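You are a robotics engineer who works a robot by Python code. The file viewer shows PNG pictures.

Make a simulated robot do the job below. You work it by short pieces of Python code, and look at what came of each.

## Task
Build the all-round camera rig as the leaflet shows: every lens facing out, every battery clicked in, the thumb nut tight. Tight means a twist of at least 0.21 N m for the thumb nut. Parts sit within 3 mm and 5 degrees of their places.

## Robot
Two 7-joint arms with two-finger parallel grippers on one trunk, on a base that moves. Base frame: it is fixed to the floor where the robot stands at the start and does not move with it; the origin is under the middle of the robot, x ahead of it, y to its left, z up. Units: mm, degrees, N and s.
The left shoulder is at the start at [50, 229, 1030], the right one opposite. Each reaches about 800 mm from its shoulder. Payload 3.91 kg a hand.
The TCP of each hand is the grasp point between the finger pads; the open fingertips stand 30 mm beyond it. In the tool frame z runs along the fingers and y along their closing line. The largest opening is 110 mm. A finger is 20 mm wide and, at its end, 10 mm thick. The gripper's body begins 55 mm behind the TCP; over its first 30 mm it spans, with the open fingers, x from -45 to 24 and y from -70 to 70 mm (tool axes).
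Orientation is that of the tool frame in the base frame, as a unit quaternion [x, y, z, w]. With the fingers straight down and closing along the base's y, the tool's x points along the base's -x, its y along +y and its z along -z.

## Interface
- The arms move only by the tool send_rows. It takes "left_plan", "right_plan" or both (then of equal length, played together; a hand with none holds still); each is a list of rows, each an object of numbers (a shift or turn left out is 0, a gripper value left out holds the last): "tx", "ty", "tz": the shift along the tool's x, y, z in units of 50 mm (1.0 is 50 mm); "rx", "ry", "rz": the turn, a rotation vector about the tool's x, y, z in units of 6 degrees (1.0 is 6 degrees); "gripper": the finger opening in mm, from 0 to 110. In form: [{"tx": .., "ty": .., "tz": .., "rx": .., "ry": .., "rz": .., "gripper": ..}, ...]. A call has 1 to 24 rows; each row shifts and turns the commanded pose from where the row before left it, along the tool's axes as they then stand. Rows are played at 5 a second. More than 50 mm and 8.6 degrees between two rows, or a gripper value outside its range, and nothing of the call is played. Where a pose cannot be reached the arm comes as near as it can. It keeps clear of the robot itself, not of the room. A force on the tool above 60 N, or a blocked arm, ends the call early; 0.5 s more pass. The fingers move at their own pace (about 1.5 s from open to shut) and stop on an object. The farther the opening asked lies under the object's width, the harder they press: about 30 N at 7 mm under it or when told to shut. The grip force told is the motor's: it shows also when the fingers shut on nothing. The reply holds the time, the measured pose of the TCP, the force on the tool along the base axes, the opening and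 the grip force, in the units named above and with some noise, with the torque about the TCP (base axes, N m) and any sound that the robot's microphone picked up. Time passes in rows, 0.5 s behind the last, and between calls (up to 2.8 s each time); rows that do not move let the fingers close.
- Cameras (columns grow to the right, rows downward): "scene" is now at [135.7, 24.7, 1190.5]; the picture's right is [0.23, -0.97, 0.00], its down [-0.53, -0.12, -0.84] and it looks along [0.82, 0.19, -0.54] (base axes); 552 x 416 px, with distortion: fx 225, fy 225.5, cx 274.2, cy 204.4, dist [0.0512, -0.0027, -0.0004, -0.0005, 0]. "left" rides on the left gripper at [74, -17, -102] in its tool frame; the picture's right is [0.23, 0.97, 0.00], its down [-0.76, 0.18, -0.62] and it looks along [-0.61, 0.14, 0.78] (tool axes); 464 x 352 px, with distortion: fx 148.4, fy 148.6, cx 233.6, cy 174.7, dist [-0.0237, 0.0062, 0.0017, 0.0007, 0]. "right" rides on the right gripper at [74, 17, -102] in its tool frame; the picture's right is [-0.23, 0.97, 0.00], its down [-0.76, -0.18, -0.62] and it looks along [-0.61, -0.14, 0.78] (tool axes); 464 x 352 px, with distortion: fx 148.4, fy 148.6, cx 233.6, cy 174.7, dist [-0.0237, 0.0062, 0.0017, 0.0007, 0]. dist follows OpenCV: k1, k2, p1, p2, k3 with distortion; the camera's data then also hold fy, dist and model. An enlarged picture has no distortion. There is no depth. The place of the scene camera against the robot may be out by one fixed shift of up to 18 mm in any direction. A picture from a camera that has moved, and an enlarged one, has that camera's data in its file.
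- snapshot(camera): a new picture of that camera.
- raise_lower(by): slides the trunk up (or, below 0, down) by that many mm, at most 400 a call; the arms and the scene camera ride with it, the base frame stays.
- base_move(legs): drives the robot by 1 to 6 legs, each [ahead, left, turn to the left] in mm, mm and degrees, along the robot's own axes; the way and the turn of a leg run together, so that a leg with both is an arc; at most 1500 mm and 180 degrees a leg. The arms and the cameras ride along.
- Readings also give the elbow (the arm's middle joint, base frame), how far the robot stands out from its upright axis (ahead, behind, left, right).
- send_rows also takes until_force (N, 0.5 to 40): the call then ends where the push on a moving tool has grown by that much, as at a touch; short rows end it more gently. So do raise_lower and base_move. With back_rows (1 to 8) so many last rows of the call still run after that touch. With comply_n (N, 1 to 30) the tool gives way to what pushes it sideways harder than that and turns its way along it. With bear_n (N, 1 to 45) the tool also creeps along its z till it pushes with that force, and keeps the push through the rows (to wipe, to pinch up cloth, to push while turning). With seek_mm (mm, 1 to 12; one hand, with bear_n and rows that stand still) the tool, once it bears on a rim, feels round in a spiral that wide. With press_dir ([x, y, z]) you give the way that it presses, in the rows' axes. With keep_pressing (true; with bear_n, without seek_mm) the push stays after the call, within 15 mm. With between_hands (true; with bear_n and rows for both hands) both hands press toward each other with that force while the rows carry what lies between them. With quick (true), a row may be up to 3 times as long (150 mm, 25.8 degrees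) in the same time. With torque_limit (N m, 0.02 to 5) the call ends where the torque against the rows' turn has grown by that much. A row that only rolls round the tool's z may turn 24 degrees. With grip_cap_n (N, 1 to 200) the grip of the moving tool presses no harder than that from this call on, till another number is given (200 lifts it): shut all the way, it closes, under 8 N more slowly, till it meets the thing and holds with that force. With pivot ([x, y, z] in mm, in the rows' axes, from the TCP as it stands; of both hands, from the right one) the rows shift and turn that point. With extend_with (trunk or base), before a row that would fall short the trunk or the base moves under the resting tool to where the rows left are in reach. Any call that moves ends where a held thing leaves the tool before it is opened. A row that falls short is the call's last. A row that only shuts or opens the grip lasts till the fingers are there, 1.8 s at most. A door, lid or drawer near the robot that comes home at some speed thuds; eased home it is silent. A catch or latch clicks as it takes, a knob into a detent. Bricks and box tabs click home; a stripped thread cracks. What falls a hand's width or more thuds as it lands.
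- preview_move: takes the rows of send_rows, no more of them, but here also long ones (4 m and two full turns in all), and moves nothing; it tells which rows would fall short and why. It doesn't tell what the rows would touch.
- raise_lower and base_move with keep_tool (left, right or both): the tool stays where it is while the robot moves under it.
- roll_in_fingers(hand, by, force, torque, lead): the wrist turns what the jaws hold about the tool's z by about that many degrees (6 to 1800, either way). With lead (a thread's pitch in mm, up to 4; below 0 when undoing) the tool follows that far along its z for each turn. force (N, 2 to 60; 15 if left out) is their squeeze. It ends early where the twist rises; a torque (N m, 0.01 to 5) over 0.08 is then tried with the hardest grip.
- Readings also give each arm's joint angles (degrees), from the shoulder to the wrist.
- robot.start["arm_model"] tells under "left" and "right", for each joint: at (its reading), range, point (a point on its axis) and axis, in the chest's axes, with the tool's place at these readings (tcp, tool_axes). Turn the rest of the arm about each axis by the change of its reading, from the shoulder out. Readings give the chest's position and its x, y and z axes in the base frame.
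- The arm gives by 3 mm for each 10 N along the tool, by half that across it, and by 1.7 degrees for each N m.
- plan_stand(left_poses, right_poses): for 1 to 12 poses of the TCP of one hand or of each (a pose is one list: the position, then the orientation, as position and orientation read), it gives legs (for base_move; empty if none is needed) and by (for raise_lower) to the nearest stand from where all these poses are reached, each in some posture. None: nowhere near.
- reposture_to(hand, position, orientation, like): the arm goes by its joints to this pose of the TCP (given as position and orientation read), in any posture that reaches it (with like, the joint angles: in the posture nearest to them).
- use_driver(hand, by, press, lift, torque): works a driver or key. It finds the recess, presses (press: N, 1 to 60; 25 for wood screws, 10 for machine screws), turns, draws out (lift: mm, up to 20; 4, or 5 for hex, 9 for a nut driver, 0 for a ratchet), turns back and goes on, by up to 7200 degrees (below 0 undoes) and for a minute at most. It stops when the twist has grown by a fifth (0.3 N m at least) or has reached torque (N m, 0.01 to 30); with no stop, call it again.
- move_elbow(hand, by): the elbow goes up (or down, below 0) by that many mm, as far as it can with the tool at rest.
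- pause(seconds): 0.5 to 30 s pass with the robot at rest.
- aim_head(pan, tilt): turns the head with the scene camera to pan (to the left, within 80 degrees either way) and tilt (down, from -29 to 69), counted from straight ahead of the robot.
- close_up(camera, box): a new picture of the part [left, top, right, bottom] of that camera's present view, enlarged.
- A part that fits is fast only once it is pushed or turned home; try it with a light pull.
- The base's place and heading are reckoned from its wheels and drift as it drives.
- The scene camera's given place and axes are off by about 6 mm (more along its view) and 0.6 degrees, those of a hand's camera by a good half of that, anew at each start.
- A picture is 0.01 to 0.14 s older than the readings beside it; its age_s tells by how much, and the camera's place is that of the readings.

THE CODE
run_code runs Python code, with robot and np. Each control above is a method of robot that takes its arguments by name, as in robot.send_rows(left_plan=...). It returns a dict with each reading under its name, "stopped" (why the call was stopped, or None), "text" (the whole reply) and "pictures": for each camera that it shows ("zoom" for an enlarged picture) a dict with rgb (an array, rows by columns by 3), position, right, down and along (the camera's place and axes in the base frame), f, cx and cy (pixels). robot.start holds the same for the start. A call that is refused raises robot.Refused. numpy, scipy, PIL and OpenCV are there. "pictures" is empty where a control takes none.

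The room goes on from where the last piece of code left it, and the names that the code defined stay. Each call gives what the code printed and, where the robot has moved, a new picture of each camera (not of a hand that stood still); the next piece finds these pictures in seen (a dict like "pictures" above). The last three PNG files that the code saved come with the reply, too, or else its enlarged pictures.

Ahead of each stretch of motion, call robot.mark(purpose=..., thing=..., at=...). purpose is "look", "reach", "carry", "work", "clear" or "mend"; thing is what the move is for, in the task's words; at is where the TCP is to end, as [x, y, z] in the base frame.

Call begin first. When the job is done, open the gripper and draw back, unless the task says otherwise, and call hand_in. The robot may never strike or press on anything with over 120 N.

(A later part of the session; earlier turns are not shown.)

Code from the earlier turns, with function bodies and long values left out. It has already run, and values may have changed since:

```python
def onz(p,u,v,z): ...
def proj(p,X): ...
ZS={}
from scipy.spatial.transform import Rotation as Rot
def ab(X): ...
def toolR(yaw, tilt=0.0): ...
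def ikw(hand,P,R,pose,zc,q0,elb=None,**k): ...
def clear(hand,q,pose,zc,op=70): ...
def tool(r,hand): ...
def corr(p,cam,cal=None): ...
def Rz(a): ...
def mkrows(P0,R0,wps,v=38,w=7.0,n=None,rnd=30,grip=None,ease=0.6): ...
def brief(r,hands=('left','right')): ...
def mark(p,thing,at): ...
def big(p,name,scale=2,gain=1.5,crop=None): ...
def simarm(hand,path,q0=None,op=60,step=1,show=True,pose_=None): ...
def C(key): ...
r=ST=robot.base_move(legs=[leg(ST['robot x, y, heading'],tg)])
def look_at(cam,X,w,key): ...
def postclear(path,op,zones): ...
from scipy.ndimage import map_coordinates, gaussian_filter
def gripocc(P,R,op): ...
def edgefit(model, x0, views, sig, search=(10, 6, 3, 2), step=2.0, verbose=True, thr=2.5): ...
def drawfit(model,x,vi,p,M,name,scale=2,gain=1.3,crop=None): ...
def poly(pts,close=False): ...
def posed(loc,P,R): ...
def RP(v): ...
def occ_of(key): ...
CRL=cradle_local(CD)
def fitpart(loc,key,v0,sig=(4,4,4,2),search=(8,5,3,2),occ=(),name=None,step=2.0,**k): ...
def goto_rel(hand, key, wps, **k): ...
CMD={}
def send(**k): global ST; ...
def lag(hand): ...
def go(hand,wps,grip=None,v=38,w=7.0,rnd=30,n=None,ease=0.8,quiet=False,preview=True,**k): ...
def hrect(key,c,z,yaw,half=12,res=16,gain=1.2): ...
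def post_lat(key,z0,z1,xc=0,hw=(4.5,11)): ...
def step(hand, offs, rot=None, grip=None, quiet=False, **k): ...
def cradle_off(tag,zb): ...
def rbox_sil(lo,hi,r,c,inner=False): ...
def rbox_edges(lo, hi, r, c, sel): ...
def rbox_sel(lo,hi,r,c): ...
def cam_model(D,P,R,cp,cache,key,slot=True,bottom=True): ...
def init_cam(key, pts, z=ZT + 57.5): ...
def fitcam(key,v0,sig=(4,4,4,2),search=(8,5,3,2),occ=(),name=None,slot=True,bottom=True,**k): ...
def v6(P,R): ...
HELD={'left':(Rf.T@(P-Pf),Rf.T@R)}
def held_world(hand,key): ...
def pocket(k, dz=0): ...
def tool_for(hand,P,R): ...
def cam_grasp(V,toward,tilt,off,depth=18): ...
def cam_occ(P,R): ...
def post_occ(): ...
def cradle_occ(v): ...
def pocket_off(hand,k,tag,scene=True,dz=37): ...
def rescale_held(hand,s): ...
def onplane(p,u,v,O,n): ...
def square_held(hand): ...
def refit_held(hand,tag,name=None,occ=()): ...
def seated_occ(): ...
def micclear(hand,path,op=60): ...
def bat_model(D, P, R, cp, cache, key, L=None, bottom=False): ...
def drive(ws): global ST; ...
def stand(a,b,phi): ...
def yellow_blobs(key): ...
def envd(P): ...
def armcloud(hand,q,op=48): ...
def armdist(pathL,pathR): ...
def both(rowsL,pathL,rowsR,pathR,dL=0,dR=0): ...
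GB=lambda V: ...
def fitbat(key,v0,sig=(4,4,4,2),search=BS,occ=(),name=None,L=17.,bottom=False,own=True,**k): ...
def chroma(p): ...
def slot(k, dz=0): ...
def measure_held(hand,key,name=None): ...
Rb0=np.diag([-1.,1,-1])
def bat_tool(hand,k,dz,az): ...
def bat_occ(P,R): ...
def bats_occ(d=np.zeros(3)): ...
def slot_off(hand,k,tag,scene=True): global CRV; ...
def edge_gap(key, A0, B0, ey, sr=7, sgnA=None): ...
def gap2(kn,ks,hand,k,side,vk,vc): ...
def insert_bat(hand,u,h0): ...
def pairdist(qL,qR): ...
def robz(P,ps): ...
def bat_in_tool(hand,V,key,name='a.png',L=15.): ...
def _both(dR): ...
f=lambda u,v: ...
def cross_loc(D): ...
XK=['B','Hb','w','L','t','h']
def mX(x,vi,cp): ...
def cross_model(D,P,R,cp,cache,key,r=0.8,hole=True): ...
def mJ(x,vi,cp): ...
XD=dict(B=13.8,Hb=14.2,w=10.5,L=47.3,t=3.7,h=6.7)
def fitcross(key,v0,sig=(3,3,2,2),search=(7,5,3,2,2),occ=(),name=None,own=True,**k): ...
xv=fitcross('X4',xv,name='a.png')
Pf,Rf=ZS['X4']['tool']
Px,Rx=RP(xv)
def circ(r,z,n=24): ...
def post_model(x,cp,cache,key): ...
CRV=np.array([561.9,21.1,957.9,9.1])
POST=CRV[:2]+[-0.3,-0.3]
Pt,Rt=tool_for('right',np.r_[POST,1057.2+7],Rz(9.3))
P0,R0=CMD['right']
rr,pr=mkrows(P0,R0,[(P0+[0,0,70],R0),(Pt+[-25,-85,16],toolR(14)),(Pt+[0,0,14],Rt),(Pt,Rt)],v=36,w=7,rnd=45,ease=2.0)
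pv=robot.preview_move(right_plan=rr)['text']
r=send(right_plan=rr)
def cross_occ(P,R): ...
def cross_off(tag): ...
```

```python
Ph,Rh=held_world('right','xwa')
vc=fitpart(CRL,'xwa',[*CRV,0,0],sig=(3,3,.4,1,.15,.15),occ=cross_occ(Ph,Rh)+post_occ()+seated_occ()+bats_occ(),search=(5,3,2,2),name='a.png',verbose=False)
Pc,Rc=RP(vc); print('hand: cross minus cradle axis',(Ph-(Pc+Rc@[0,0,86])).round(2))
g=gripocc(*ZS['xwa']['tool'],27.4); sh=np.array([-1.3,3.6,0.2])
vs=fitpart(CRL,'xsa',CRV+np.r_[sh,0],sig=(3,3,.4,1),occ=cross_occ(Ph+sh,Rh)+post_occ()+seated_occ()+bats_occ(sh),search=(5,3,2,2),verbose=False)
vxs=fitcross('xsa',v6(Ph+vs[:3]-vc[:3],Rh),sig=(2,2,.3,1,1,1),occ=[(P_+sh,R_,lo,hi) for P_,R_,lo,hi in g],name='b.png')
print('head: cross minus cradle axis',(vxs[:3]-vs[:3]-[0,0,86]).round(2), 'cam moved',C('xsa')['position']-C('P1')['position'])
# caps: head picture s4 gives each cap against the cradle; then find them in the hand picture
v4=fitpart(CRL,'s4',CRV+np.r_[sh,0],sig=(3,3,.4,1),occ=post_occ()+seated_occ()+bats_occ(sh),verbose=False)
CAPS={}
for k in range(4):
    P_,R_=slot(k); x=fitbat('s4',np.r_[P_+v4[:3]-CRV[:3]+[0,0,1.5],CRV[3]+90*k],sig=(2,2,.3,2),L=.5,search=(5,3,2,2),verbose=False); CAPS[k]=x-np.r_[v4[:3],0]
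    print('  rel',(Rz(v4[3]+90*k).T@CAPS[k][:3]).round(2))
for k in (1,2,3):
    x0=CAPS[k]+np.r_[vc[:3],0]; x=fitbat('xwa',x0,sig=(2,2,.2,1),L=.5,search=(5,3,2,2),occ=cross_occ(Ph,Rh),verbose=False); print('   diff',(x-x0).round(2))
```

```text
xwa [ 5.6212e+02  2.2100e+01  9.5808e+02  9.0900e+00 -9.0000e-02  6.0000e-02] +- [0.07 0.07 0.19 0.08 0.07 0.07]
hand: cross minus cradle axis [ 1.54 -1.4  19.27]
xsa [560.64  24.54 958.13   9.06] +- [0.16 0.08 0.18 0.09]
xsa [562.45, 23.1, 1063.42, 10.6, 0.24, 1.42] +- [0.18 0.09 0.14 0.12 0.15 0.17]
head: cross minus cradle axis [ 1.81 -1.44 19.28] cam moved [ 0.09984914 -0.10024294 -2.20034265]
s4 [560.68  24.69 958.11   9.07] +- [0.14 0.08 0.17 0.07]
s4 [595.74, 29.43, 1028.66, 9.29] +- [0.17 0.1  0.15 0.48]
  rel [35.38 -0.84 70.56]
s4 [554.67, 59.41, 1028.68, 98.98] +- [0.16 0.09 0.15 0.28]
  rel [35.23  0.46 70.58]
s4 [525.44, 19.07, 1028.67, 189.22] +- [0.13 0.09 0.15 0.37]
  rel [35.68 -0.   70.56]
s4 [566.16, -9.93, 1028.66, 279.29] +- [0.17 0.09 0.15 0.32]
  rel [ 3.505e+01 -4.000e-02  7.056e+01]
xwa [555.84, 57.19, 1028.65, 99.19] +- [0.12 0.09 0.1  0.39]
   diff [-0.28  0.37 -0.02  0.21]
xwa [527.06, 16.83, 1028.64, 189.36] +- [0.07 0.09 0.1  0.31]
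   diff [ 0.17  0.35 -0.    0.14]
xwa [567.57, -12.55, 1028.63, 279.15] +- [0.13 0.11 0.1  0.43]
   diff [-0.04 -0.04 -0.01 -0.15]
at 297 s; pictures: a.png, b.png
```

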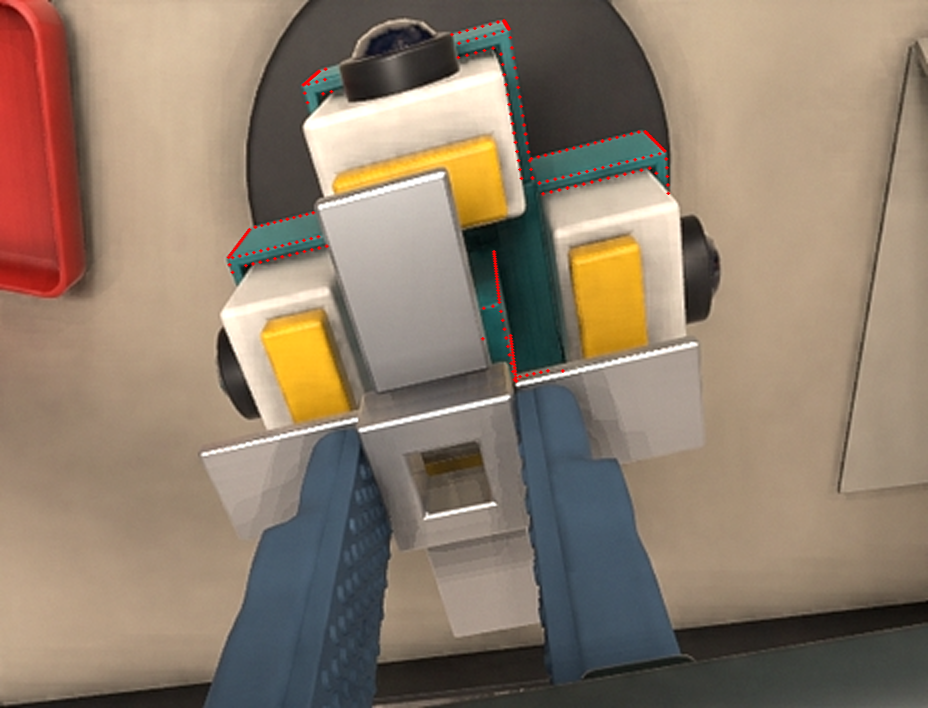

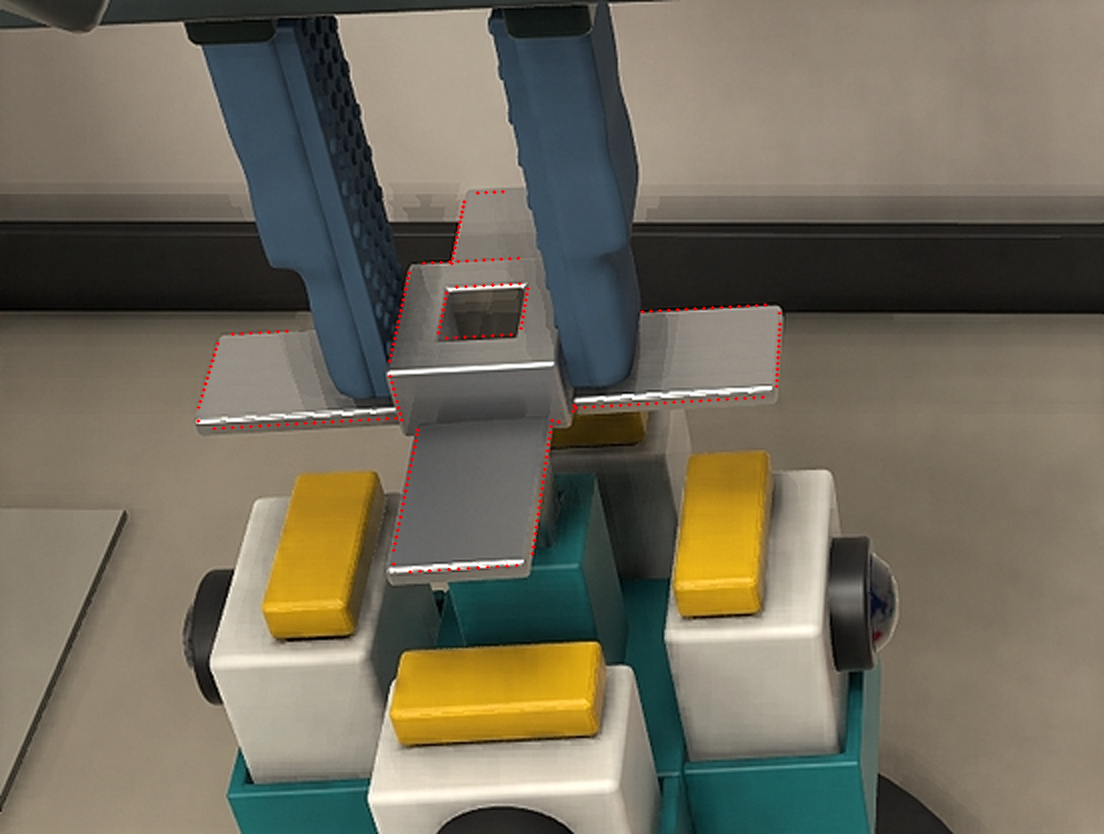

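```python
u=np.array([-0.7,1.1,0]); z0=tool(ST,'right')[0][2]
zs=(2.5,6,10,14,17,19.5,22,25.5,29.5,33,35.5,37.5)
mark('carry','cross clamp',np.r_[POST,1029+35.7])
r=step('right',[u+[0,0,-z] for z in zs],until_force=4,comply_n=1.5); print('dz',tool(ST,'right')[0][2]-z0)
look_at('right',np.r_[POST,1045],110,'xn'); big(C('xn'),'a.png',gain=1.2); look_at('scene',CRV[:3]+[0,0,75],92,'xsb'); big(C('xsb'),'b.png',gain=1.3)
```

```text
t 299.6 stopped: stopped in row 9 (right hand): the force on the tool changed by as much as was asked; the commanded pose now lies on the row's line, as far along as the tool got
  right [562.8, 22.4, 1075.9] F [-0.2, 0.0, -0.4] T [-0.01, 0.0, 0.0] open 27.4 grip 29.9 q [93, -11, -87, 58, 92, -94, 64] elb [461, -260, 1243]
  | right joints allow a turn about the tool's z of: [110.0, -230.0]
  | stops so far: 1
  | stopped in row 9 (right hand): the force on the tool changed by as much as was asked; the commanded pose now lies on the row's line, as far along as the tool got
  lag [0. 0. 0.] [0. 0. 0.]
dz -23.399999999999864
at 300 s; pictures: scene, right, a.png, b.png
```

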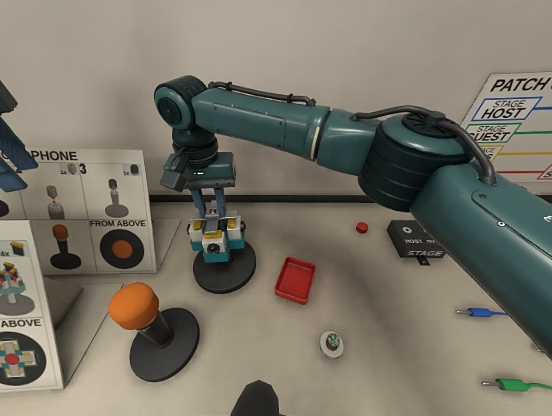

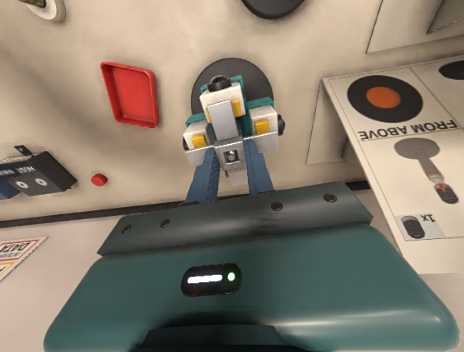

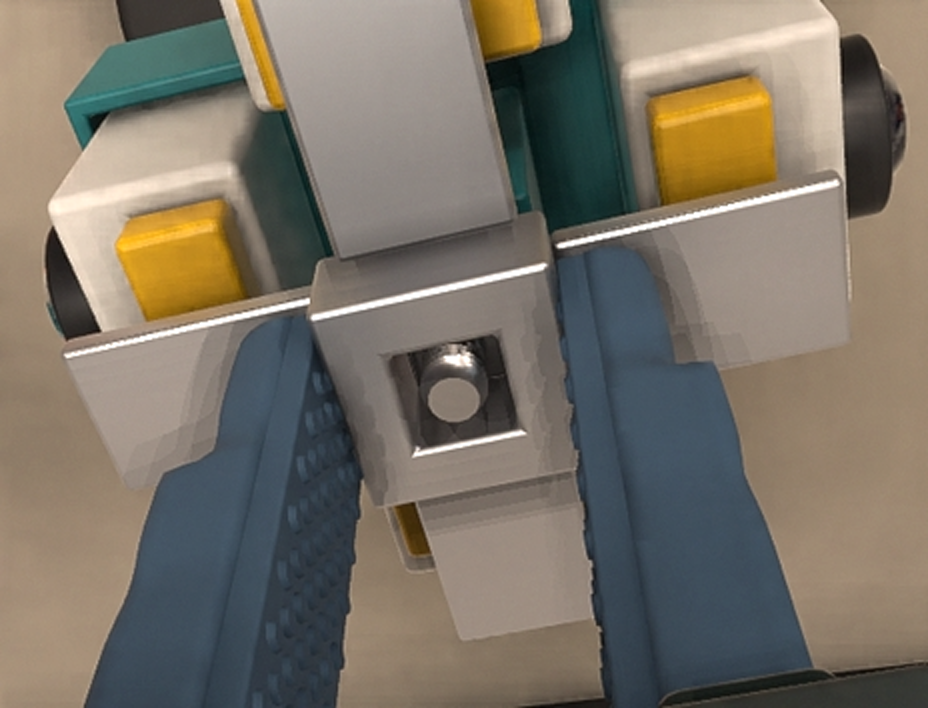

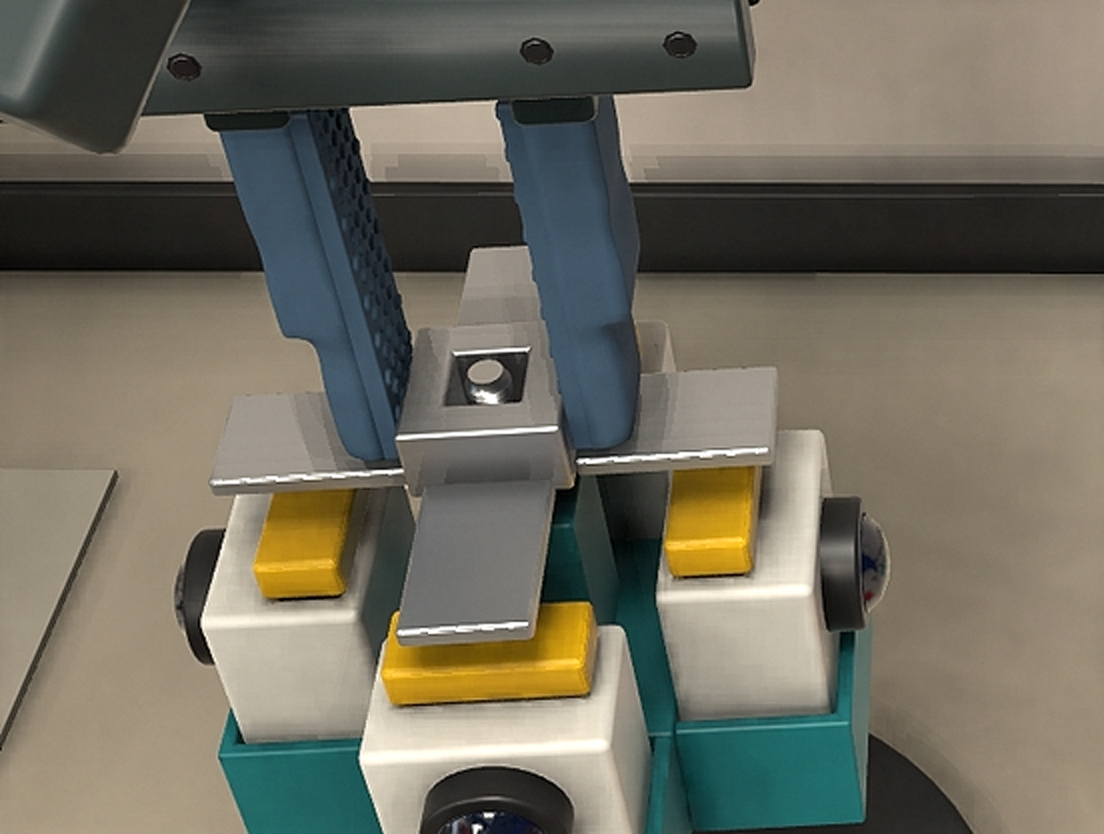

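```python
def fittip(key,P0,name=None):
    m=lambda x,vi,cp:(np.array(circ(x[3],0))+x[:3],[])
    x,sd,M=edgefit(m,np.r_[P0,3.05],[(C(key),[])],[2,2,.2,.2],search=(8,5,3,2),step=.6,verbose=False)
    if name: drawfit(m,x,0,C(key),M,name)
    return x
Ph,Rh=held_world('right','xn'); vx=fitcross('xn',v6(Ph,Rh),sig=(1,1,.3,1,2,2),search=(4,3,2,2),name='a.png')
t0=onz(C('xn'),*f(453,399),1057.2); t=fittip('xn',t0); print('held',Ph.round(2),'tip',t.round(2),'cross-tip',(vx[:3]-t[:3]).round(2),(Ph-t[:3]).round(2))
g=gripocc(*ZS['xn']['tool'],27.4)
vs=fitpart(CRL,'xsb',CRV+np.r_[sh,0],sig=(3,3,.4,1),occ=cross_occ(Ph+sh,Rh)+post_occ()+seated_occ()+bats_occ(sh),search=(5,3,2,2),verbose=False)
vxs=fitcross('xsb',v6(Ph+[-1.4,2.5,0],Rh),sig=(2,2,.3,1,1,1),occ=[(P_+sh,R_,lo,hi) for P_,R_,lo,hi in g],name='b.png')
ts=fittip('xsb',onz(C('xsb'),*f(485,372),1057.2)); print('head: tip',ts.round(2),'cross-tip',(vxs[:3]-ts[:3]).round(2))
print('tool yaw',v6(Ph,Rh)[3:].round(2))
```

```text
xn [562.67, 21.91, 1039.64, 9.62, -0.79, 0.29] +- [0.08 0.04 0.13 0.07 0.18 0.16]
held [ 562.29   22.2  1039.81] tip [ 560.42   22.31 1057.2     2.97] cross-tip [  2.25  -0.4  -17.56] [  1.87  -0.11 -17.39]
xsb [560.61  24.53 958.1    9.12] +- [0.16 0.08 0.18 0.08]
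xsb [562.28, 25.25, 1039.85, 9.84, 0.79, 0.81] +- [0.16 0.09 0.15 0.13 0.18 0.17]
head: tip [ 559.5    24.03 1057.2     2.96] cross-tip [  2.78   1.22 -17.35]
tool yaw [ 9.6  -0.15  0.43]
at 300 s; pictures: a.png, b.png
```

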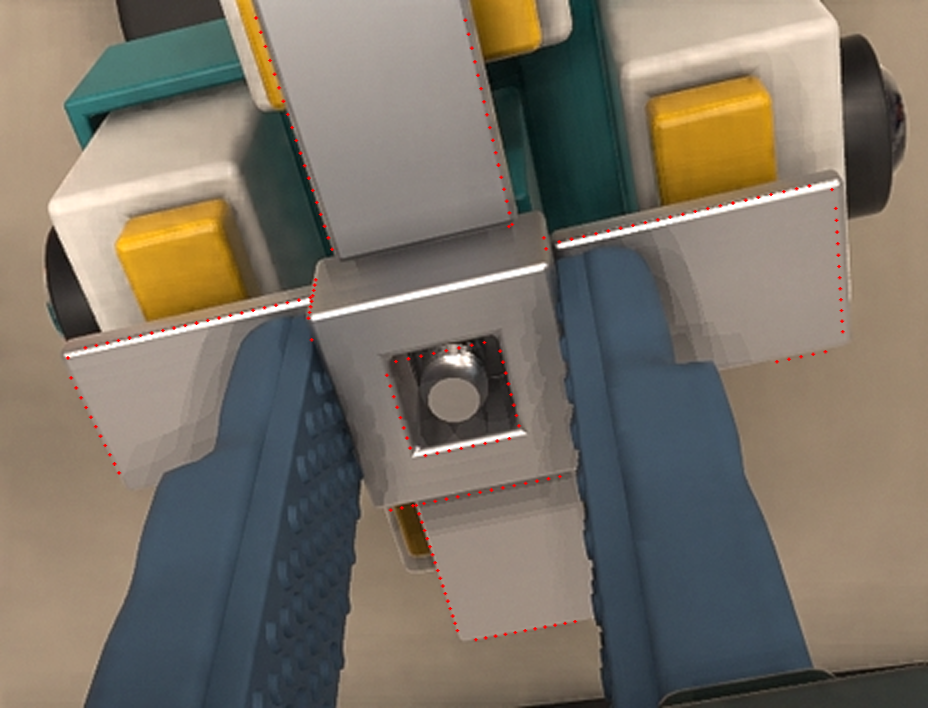

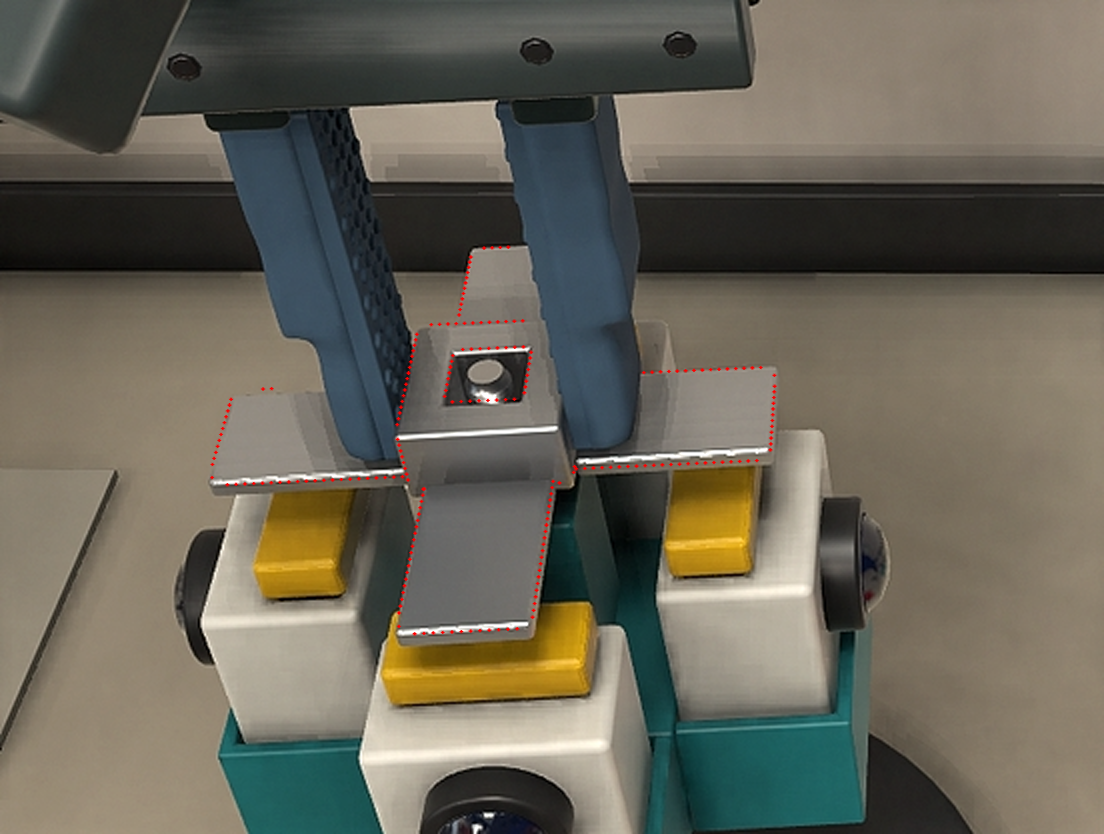

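```python
u=np.array([-1.4,-0.25,0]); z0=tool(ST,'right')[0][2]
zs=(0.3,1.5,3.5,6,8.5,10.5,12,13.5,15)
r=step('right',[u+[0,0,-z] for z in zs],rot=np.array([0.1,-0.3,-0.4]),until_force=5,comply_n=1.5); print('dz',tool(ST,'right')[0][2]-z0)
look_at('right',np.r_[POST,1045],110,'xn2'); big(C('xn2'),'a.png',gain=1.2); look_at('scene',CRV[:3]+[0,0,75],92,'xsc'); big(C('xsc'),'b.png',gain=1.3)
```

```text
t 301.9 stopped: stopped in row 9 (right hand): the force on the tool changed by as much as was asked; the commanded pose now lies on the row's line, as far along as the tool got
  right [561.2, 21.3, 1064.4] F [0.3, 0.3, -0.2] T [-0.02, 0.05, -0.01] open 27.4 grip 29.8 q [92, -11, -88, 58, 91, -93, 65] elb [464, -260, 1242]
  | right joints allow a turn about the tool's z of: [100.0, -230.0]
  | stops so far: 1
  | stopped in row 9 (right hand): the force on the tool changed by as much as was asked; the commanded pose now lies on the row's line, as far along as the tool got
  lag [0. 0. 0.] [0. 0. 0.]
dz -11.5
at 302 s; pictures: scene, right, a.png, b.png
```

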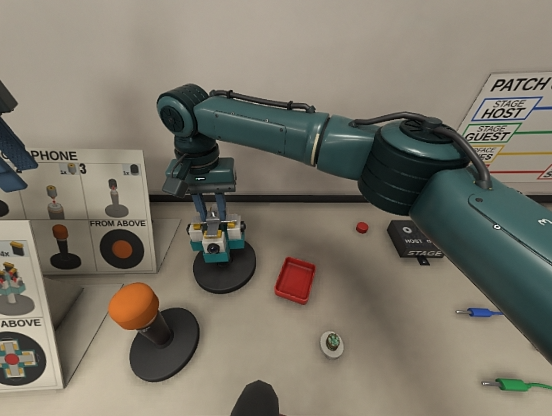

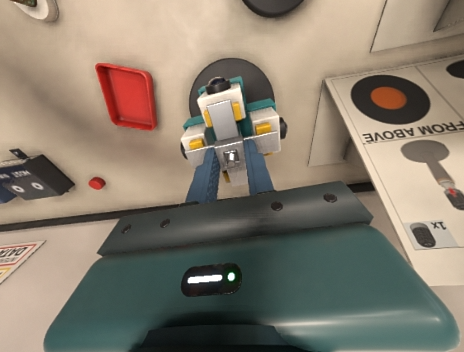

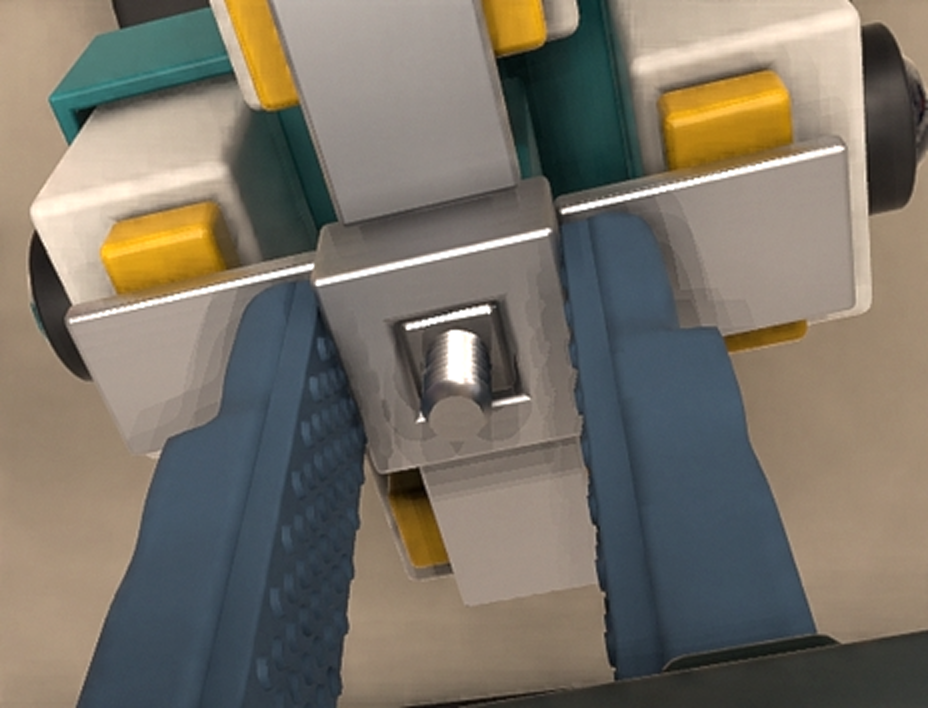

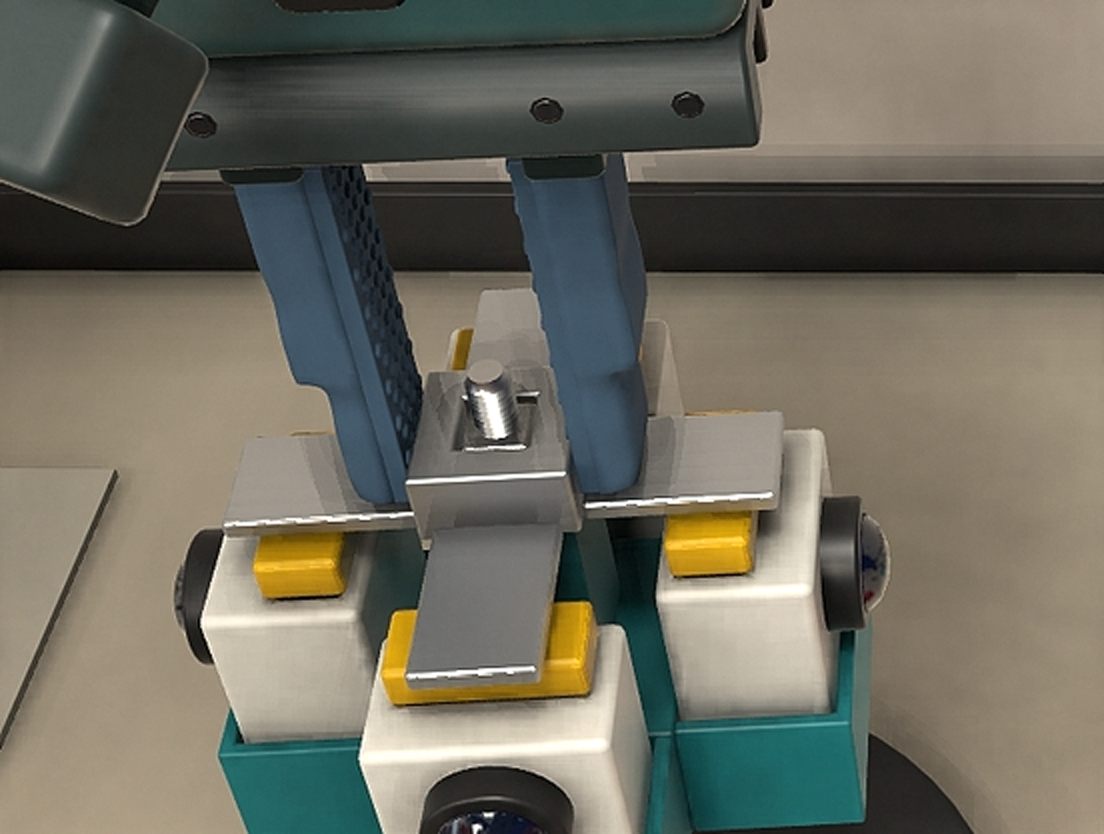

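```python
for key,tp in (('P1',np.array([559.74,24.04,1056.85])),('xn2',np.array([560.9,21.8,1057.0]))):
    p=C(key); v=p['position']-tp; v[2]=0; v/=np.linalg.norm(v); zs=np.arange(-12,-2,.05)
    im=np.asarray(p['rgb']).astype(float).mean(2); pr=0
    for ang in (-25,-15,-5,5,15,25):
        X=tp+Rz(ang)@v*3.9+zs[:,None]*[0,0,1]; q=map_coordinates(im,proj(p,X).T[::-1],order=3); q=q-gaussian_filter(q,25)
        pit=np.arange(.6,2.2,.01); pr=pr+np.array([abs((q*np.hanning(len(q))*np.exp(2j*np.pi*zs/t)).sum()) for t in pit])
    print(key,'pitch',pit[np.argmax(pr)].round(2),(pr.max()/np.median(pr)).round(1))
def nut_model(x,cp,cache,key,r,H,e=1.2):
    # silhouette of a round-edged cylinder, origin at the middle of its underside
    P,R=RP(x); c=R.T@(cp-P); az=np.arctan2(c[1],c[0]); dl=np.arccos(r/np.hypot(*c[:2])); E=[]
    for zc_,a0,a1 in ((H-e,az+dl,az+2*np.pi-dl),(e,az-dl,az+dl)):
        pts=[]
        for t in np.linspace(a0,a1,17):
            u=np.array([np.cos(t),np.sin(t),0]); Cc=(r-e)*u+[0,0,zc_]; v=c-Cc; n=np.array([-v[2]*u[0],-v[2]*u[1],v@u]); n/=np.linalg.norm(n); n*=np.sign(n@u); pts.append(Cc+e*n)
        E+=poly(pts)
    for t in (az-dl,az+dl): u=np.array([np.cos(t),np.sin(t),0])*r; E.append((u+[0,0,e],u+[0,0,H-e]))
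    return np.array(E)@R.T+P,[]
def redness(p):
    q=dict(p); im=np.asarray(p['rgb']).astype(float); s=im.sum(2)+15; a=(im[...,0]-im[...,1])/s*300; q['rgb']=np.dstack([a,0*a,0*a]); return q
m=lambda x,vi,cp: nut_model([x[0],x[1],860.,0],cp,None,0,x[2],x[3])
x,sd,M=edgefit(m,[720.4,-353.6,15.8,17],[(redness(C('N1')),[])],[3,3,1,3],search=(12,6,3,2),step=.8); print(x.round(2),sd.round(2)); drawfit(m,x,0,C('N1'),M,'a.png')
NR,NH=x[2],x[3]; NV=np.array([x[0]-0.8,x[1]-4.3,860.]); print(ab(NV))
# stage box
p=corr(seen['scene'],'scene'); print([ab(onz(p,u,v,z_)).tolist() for u,v,z_ in ((388,222,900),(392,244,900),(388,240,860),(397,259,860))])
```

```text
P1 pitch 1.23 6.0
xn2 pitch 1.22 2.6
n [138] rms 0.43
[ 720.5  -353.6    16.2    17.22] [0.08 0.05 0.04 0.14]
[ 412.  1256.3  860. ]
[[406.6, 1316.0, 900.0], [327.0, 1296.2, 900.0], [373.4, 1316.6, 860.0], [308.9, 1315.5, 860.0]]
at 302 s; pictures: a.png
```

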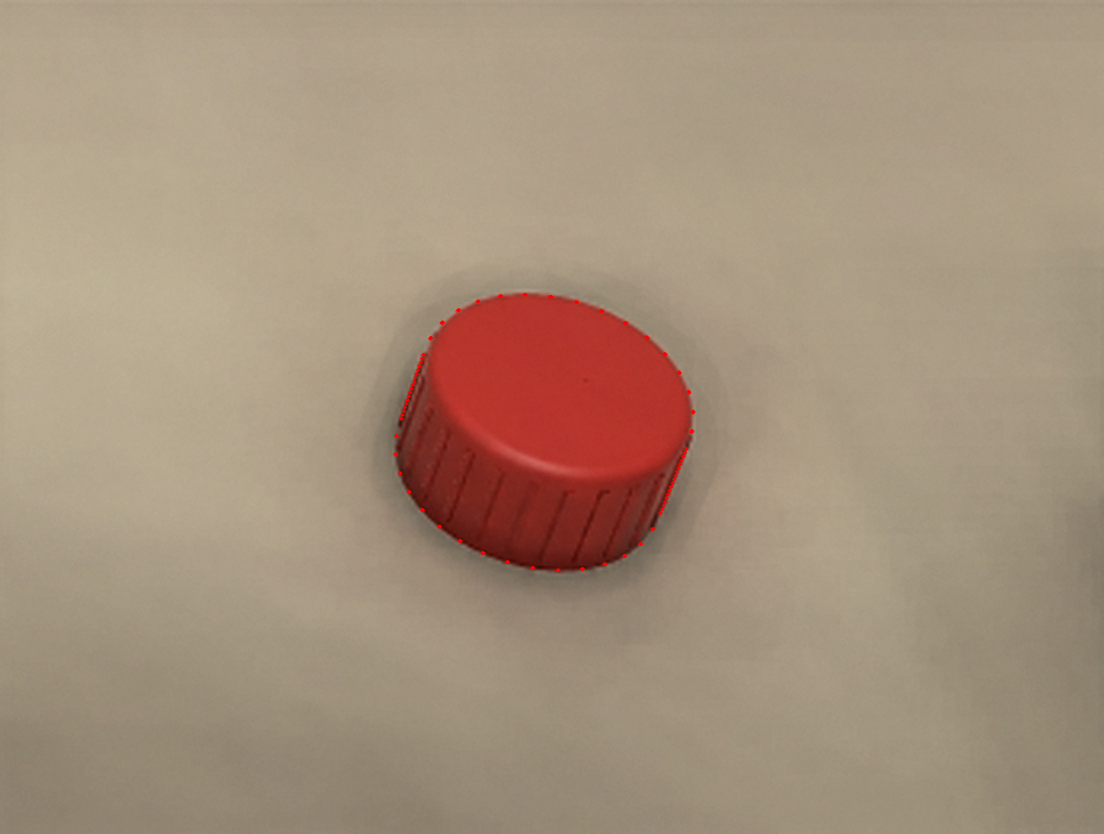

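```python
P0,R0=CMD['right']; ps=ST['robot x, y, heading']; zc=ST['chest position'][2]
HN=NV+[0,0,35.7+22]; Rn=toolR(ps[2]+85)
rr,pr=mkrows(P0,R0,[(P0+[0,0,50],R0),(HN+[-18,45,70],toolR(ps[2]+75)),(HN,Rn)],v=40,w=7.8,rnd=30,ease=1.6,grip=52)
print(len(rr)); q=simarm('right',pr,op=52,step=3); print(postclear(pr,52,[(66,1034),(20,1046),(5,1058)]))
for az in (190,140,90,0,-80):
    q,e=ikw('right',np.r_[POST,1092],toolR(az),ps,zc,q if az!=190 else [92,-11,-88,58,91,-93,-115]); print(az,q.round(),round(e,1),pairdist(np.array(ST['left_joint angles']),q),clear('right',q,ps,zc,40)[0])
print(robot.start['arm_model']['right']['joints'][-1] if 'joints' in robot.start['arm_model']['right'] else robot.start['arm_model']['right'].keys())
print(robot.preview_move(right_plan=rr)['text'][:300])
```

```text
17
right [ 288.3  864.4 1073.5] [ 92 -10 -87  59  91 -94  65] 0.0 {'wall': (203, 195), 'leaf1': (185, 236), 'leaf2': (117, 185)} [ 164. 1137. 1245.]
right [ 300.   901.3 1100.9] [ 95  -4 -85  64  93 -96  56] 0.0 {'wall': (183, 183), 'leaf1': (226, 282), 'leaf2': (150, 223)} [ 170. 1170. 1258.]
right [ 332.9 1004.7 1062.9] [ 91  12 -87  73  90 -93  28] 0.0 {'wall': (132, 150), 'leaf1': (330, 368), 'leaf2': (237, 285)} [ 170. 1256. 1237.]
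right [ 365.7 1108.1 1025. ] [ 87  25 -89  73  88 -89  -6] 0.0 {'wall': (91, 118), 'leaf1': (431, 465), 'leaf2': (343, 371)} [ 153. 1320. 1219.]
right [ 395.4 1201.6  988. ] [ 84  31 -90  65  87 -85 -41] 0.0 {'wall': (66, 89), 'leaf1': (537, 558), 'leaf2': (452, 457)} [ 137. 1353. 1204.]
right [ 410.5 1251.4  925.2] [ 79  31 -91  54  86 -79 -60] 0.0 {'wall': (55, 73), 'leaf1': (600, 592), 'leaf2': (511, 506)} [ 134. 1352. 1176.]
right [ 412.  1256.3  917.7] [ 78  31 -91  52  86 -78 -63] 0.0 {'wall': (55, 72), 'leaf1': (607, 592), 'leaf2': (518, 511)} [ 134. 1350. 1173.]
[5, 17, 20, 13, 22, 14, 43, 74, 91, 116, 148, 185, 214, 243, 261, 273, 280]
190 [  94.  -10.  -86.   59.   92.  -95. -116.] 0.0 122 {'wall': (149, 195), 'leaf1': (181, 245), 'leaf2': (134, 196)}
140 [ 95. -10. -87.  59.  93. -94. -66.] 0.0 136 {'wall': (170, 195), 'leaf1': (201, 245), 'leaf2': (127, 196)}
90 [ 95. -10. -87.  59.  93. -94. -16.] 0.0 128 {'wall': (178, 195), 'leaf1': (193, 245), 'leaf2': (143, 196)}
0 [ 96. -10. -89.  59.  95. -93.  74.] 0.0 130 {'wall': (202, 195), 'leaf1': (184, 245), 'leaf2': (123, 196)}
-80 [ 98. -10. -92.  59.  98. -91. 154.] 0.0 115 {'wall': (178, 195), 'leaf1': (167, 245), 'leaf2': (104, 196)}
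dict_keys(['at', 'range', 'point', 'axis', 'slides', 'tcp', 'tool_axes'])
every row is in reach
at 302 s; pictures: scene
```

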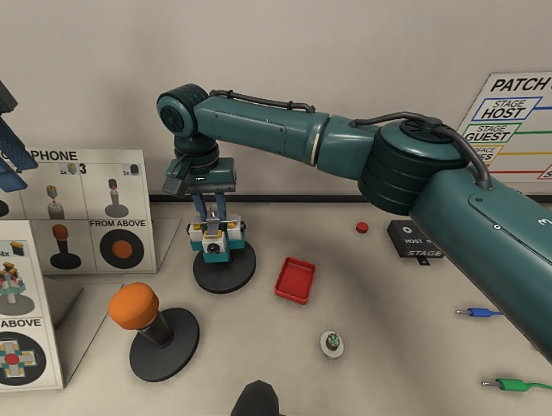

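```python
rr,pr=mkrows(P0,R0,[(P0+[0,0,58],R0),(HN+[-18,45,75],toolR(ps[2]+75)),(HN,Rn)],v=40,w=7.8,rnd=30,ease=1.6,grip=52)
print(postclear(pr,52,[(66,1034),(20,1046),(5,1058)]))
mark('clear','cross clamp',P0+[0,0,58])
r=send(right_plan=[dict(gripper=42.)]); brief(r,('right',))
assert r['right_opening']>36
mark('reach','thumb nut',NV+[0,0,35.7])
r=send(right_plan=rr); brief(r,('right',)); print(lag('right'))
def fitnut(key,v0,sig=(3,3,2,.01),search=(12,8,4,2,2),occ=(),name=None,own=True):
    m=lambda x,vi,cp: nut_model(x,cp,None,0,NR,NH)
    x,sd,M=edgefit(m,v0,[(redness(C(key)),(occ_of(key) if own else [])+list(occ))],sig,search=search,step=.8,verbose=False)
    if name: drawfit(m,x,0,C(key),M,name,gain=1.3)
    print(key,np.round(x,2).tolist(),'+-',sd.round(2)); return x
look_at('right',NV+[0,0,9],90,'N2'); nv=fitnut('N2',np.r_[NV,0],search=(25,16,8,4,2,2),name='a.png'); Pf,Rf=ZS['N2']['tool']; print((nv[:3]-Pf).round(2))
look_at('scene',CRV[:3]+[0,0,60],92,'xsd'); big(C('xsd'),'b.png',gain=1.3)
```

```text
[5, 17, 28, 22, 25, 20, 41, 74, 95, 118, 150, 186, 216, 244, 261, 273, 280]
t 302.5 stopped: None
  right [561.0, 21.4, 1064.3] F [-0.8, -0.9, -0.1] T [-0.02, 0.02, 0.02] open 42.1 grip 0.1 q [92, -11, -88, 58, 91, -93, 65] elb [464, -260, 1242]
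  | right joints allow a turn about the tool's z of: [100.0, -230.0]
  | stops so far: 1
t 306.3 stopped: None
  right [722.0, -356.8, 916.3] F [0.7, 0.2, 0.0] T [0.0, -0.01, -0.02] open 52.0 grip 0.2 q [78, 30, -90, 53, 86, -78, -62] elb [451, -479, 1169]
  | right joints allow a turn about the tool's z of: [230.0, -110.0]
  | stops so far: 1
(array([ 2.3,  1.1, -1.4]), array([ 0.24, -0.08, -0.08]))
N2 [721.63, -357.69, 857.69, -0.0] +- [0.04 0.09 0.19 0.  ]
[  1.16  -0.61 -59.26]
at 306 s; pictures: scene, right, a.png, b.png
```

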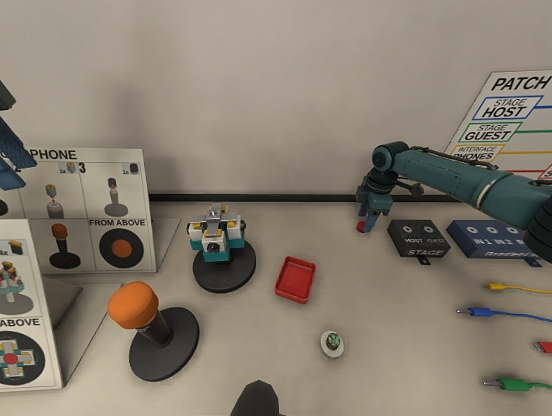

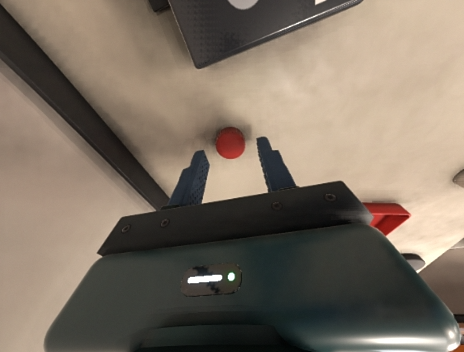

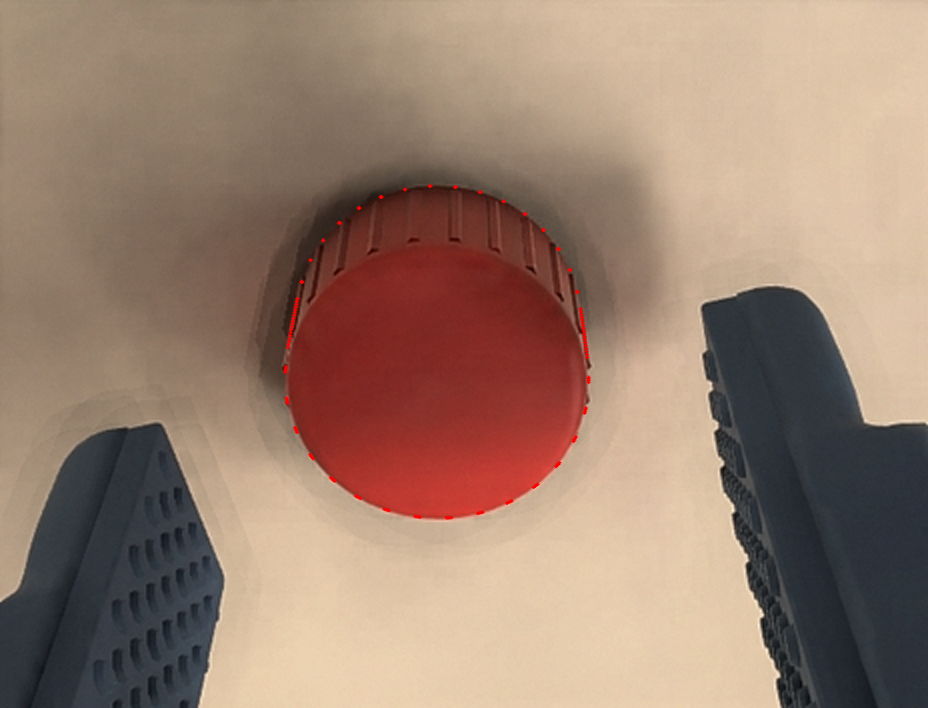

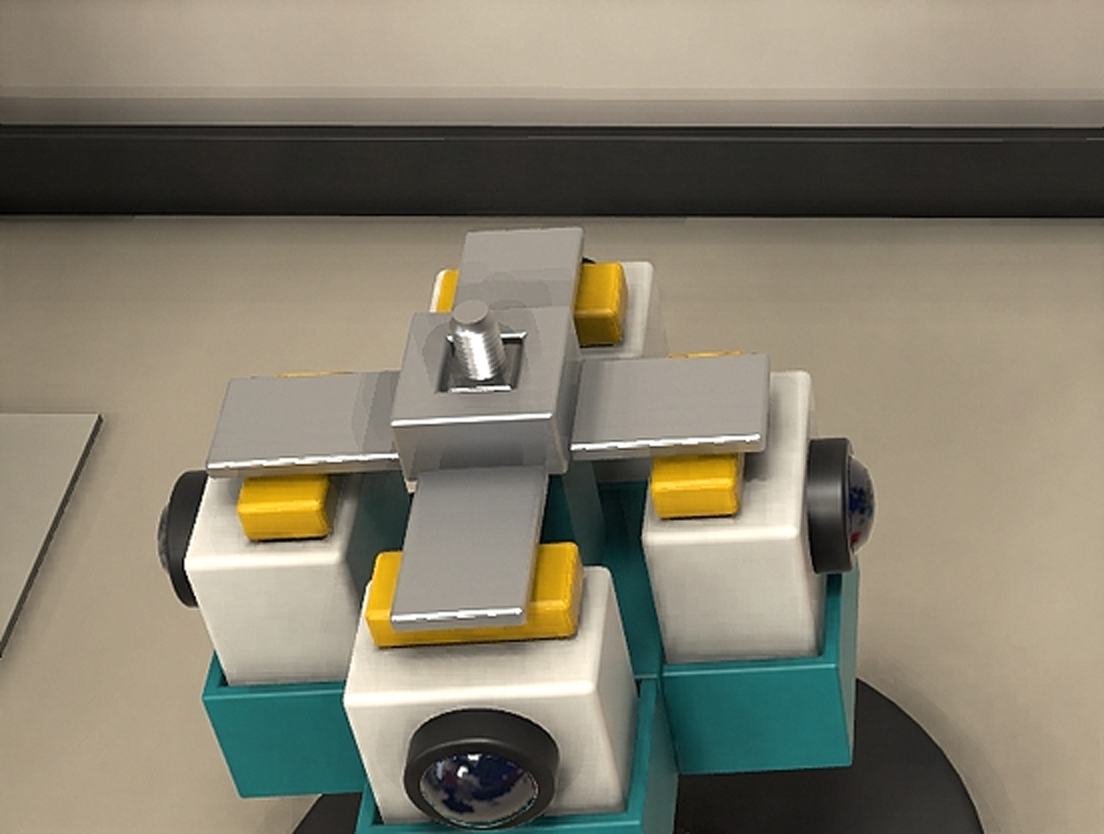

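```python
m=lambda x,vi,cp: nut_model([x[0],x[1],859.4,0],cp,None,0,x[2],x[3])
x,sd,M=edgefit(m,[721.5,-358.4,16,17.2],[(redness(C('N2')),occ_of('N2'))],[3,3,1,3],search=(8,4,2,2),step=.8); print(x.round(2),sd.round(2))
NR,NH=x[2],x[3]; d=np.r_[x[:2],859.4]-Pf; lg=Pf-CMD['right'][0]; print(d,lg)
u=np.r_[d[:2]+0.5*lg[:2],0]; dz=d[2]+35.7+0.3*lg[2]
r=step('right',[u*.6+[0,0,dz*.2],u+[0,0,dz*.5],u+[0,0,dz*.78],u+[0,0,dz*.94],u+[0,0,dz]],grip=43)
look_at('right',np.r_[x[:2],868],90,'N3'); nv=fitnut('N3',np.r_[x[:2],859.4,0],name='a.png'); Pf,Rf=ZS['N3']['tool']; d=nv[:3]-Pf; print(d.round(2),(Rf.T@d).round(2))
```

```text
n [148] rms 0.41
[ 721.4  -358.58   15.94   17.33] [0.04 0.08 0.05 0.23]
[  0.9363841   -1.49316452 -57.55006809] [ 0.76499102  0.81516238 -0.74993304]
t 307.7 stopped: None
  right [721.2, -358.7, 895.3] F [-0.2, -0.2, 0.5] T [0.01, 0.0, 0.02] open 43.1 grip 0.1 q [76, 29, -90, 50, 84, -76, -63] elb [451, -473, 1158]
  | right joints allow a turn about the tool's z of: [230.0, -100.0]
  | stops so far: 1
  lag [ 0.2  0.3 -0.3] [-0.24 -0.08 -0.08]
N3 [721.21, -359.39, 859.45, -0.0] +- [0.04 0.09 0.16 0.  ]
[  0.38  -0.88 -35.37] [ 0.73 -0.33 35.37]
at 308 s; pictures: scene, right, a.png
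```

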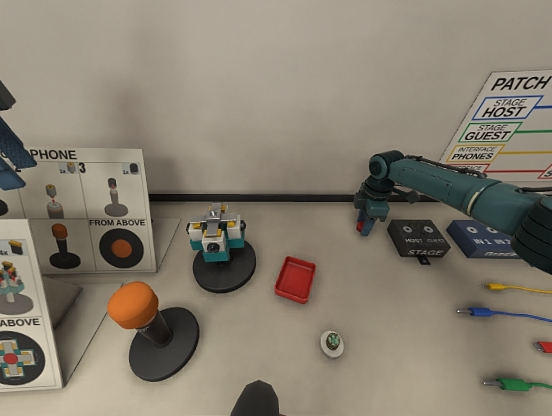

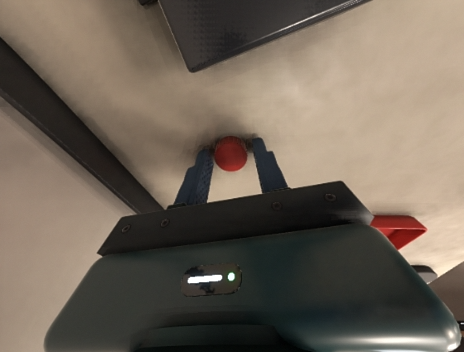

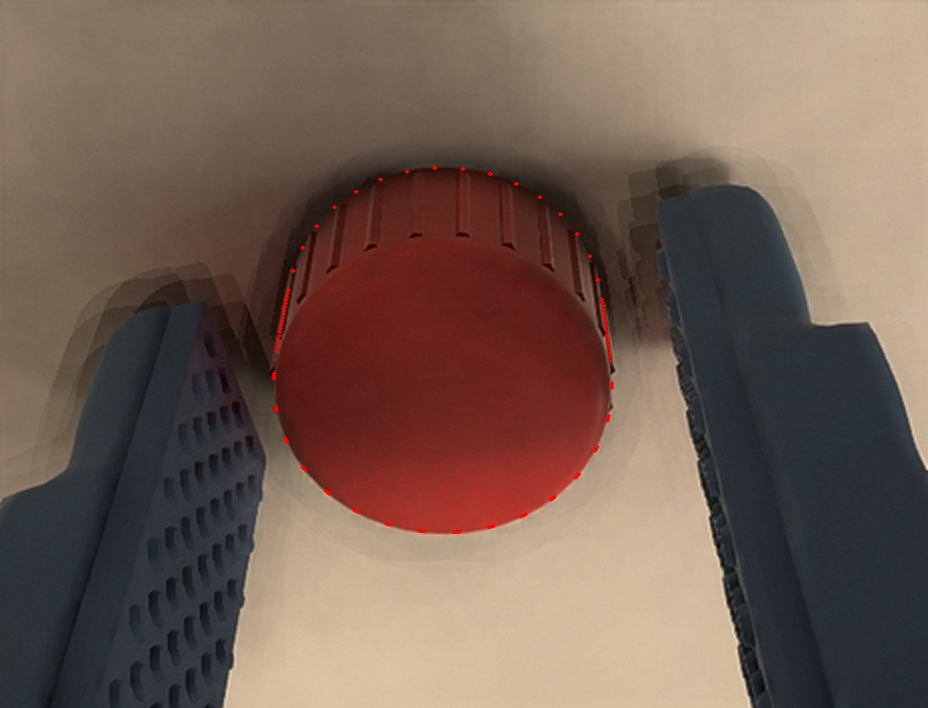

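```python
r=send(right_plan=[dict(tx=0.8/50,ty=-0.2/50),dict(gripper=0.)]); brief(r,('right',)); print(lag('right'))
look_at('right',np.r_[nv[:2],868],90,'N4'); nv=fitnut('N4',nv,name='a.png'); Pf,Rf=ZS['N4']['tool']; d=nv[:3]-Pf; print(d.round(2),(Rf.T@d).round(2),v6(Pf,Rf@Rb0)[3:].round(2))
# the tip, from the head camera
vs=fitpart(CRL,'xsd',CRV+np.r_[sh,0],sig=(3,3,.4,1),occ=cross_occ(np.r_[POST,1029]+sh,Rz(9))+post_occ()+seated_occ()+bats_occ(sh),search=(5,3,2,2),verbose=False)
ts=fittip('xsd',onz(C('xsd'),*f(470,312),1057.2),'b.png'); print(ts.round(2))
vxs=fitcross('xsd',np.r_[ts[:2],1029.,9.3,0,0],sig=(2,2,.5,1,1,1),name='c.png')
```

```text
t 308.6 stopped: None
  right [721.2, -358.9, 896.6] F [-0.2, -0.8, -0.1] T [0.0, 0.03, -0.01] open 30.9 grip 30.2 q [76, 29, -90, 50, 85, -76, -64] elb [453, -472, 1157]
  | right joints allow a turn about the tool's z of: [230.0, -100.0]
  | stops so far: 1
(array([-0. ,  0.9,  1. ]), array([ 0.08, -0.08, -0.08]))
N4 [720.97, -359.86, 859.93, -0.0] +- [0.05 0.1  0.17 0.  ]
[ -0.29  -0.7  -36.41] [ 0.74  0.32 36.41] [ 9.03e+01  7.00e-02 -4.00e-02]
xsd [560.67  24.43 958.12   9.06] +- [0.14 0.08 0.17 0.07]
[ 559.52   24.04 1057.2     3.  ]
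xsd [560.53, 24.96, 1029.43, 9.18, 0.29, -1.02] +- [0.23 0.12 0.23 0.1  0.14 0.13]
at 309 s; pictures: scene, right, a.png, b.png, c.png
```

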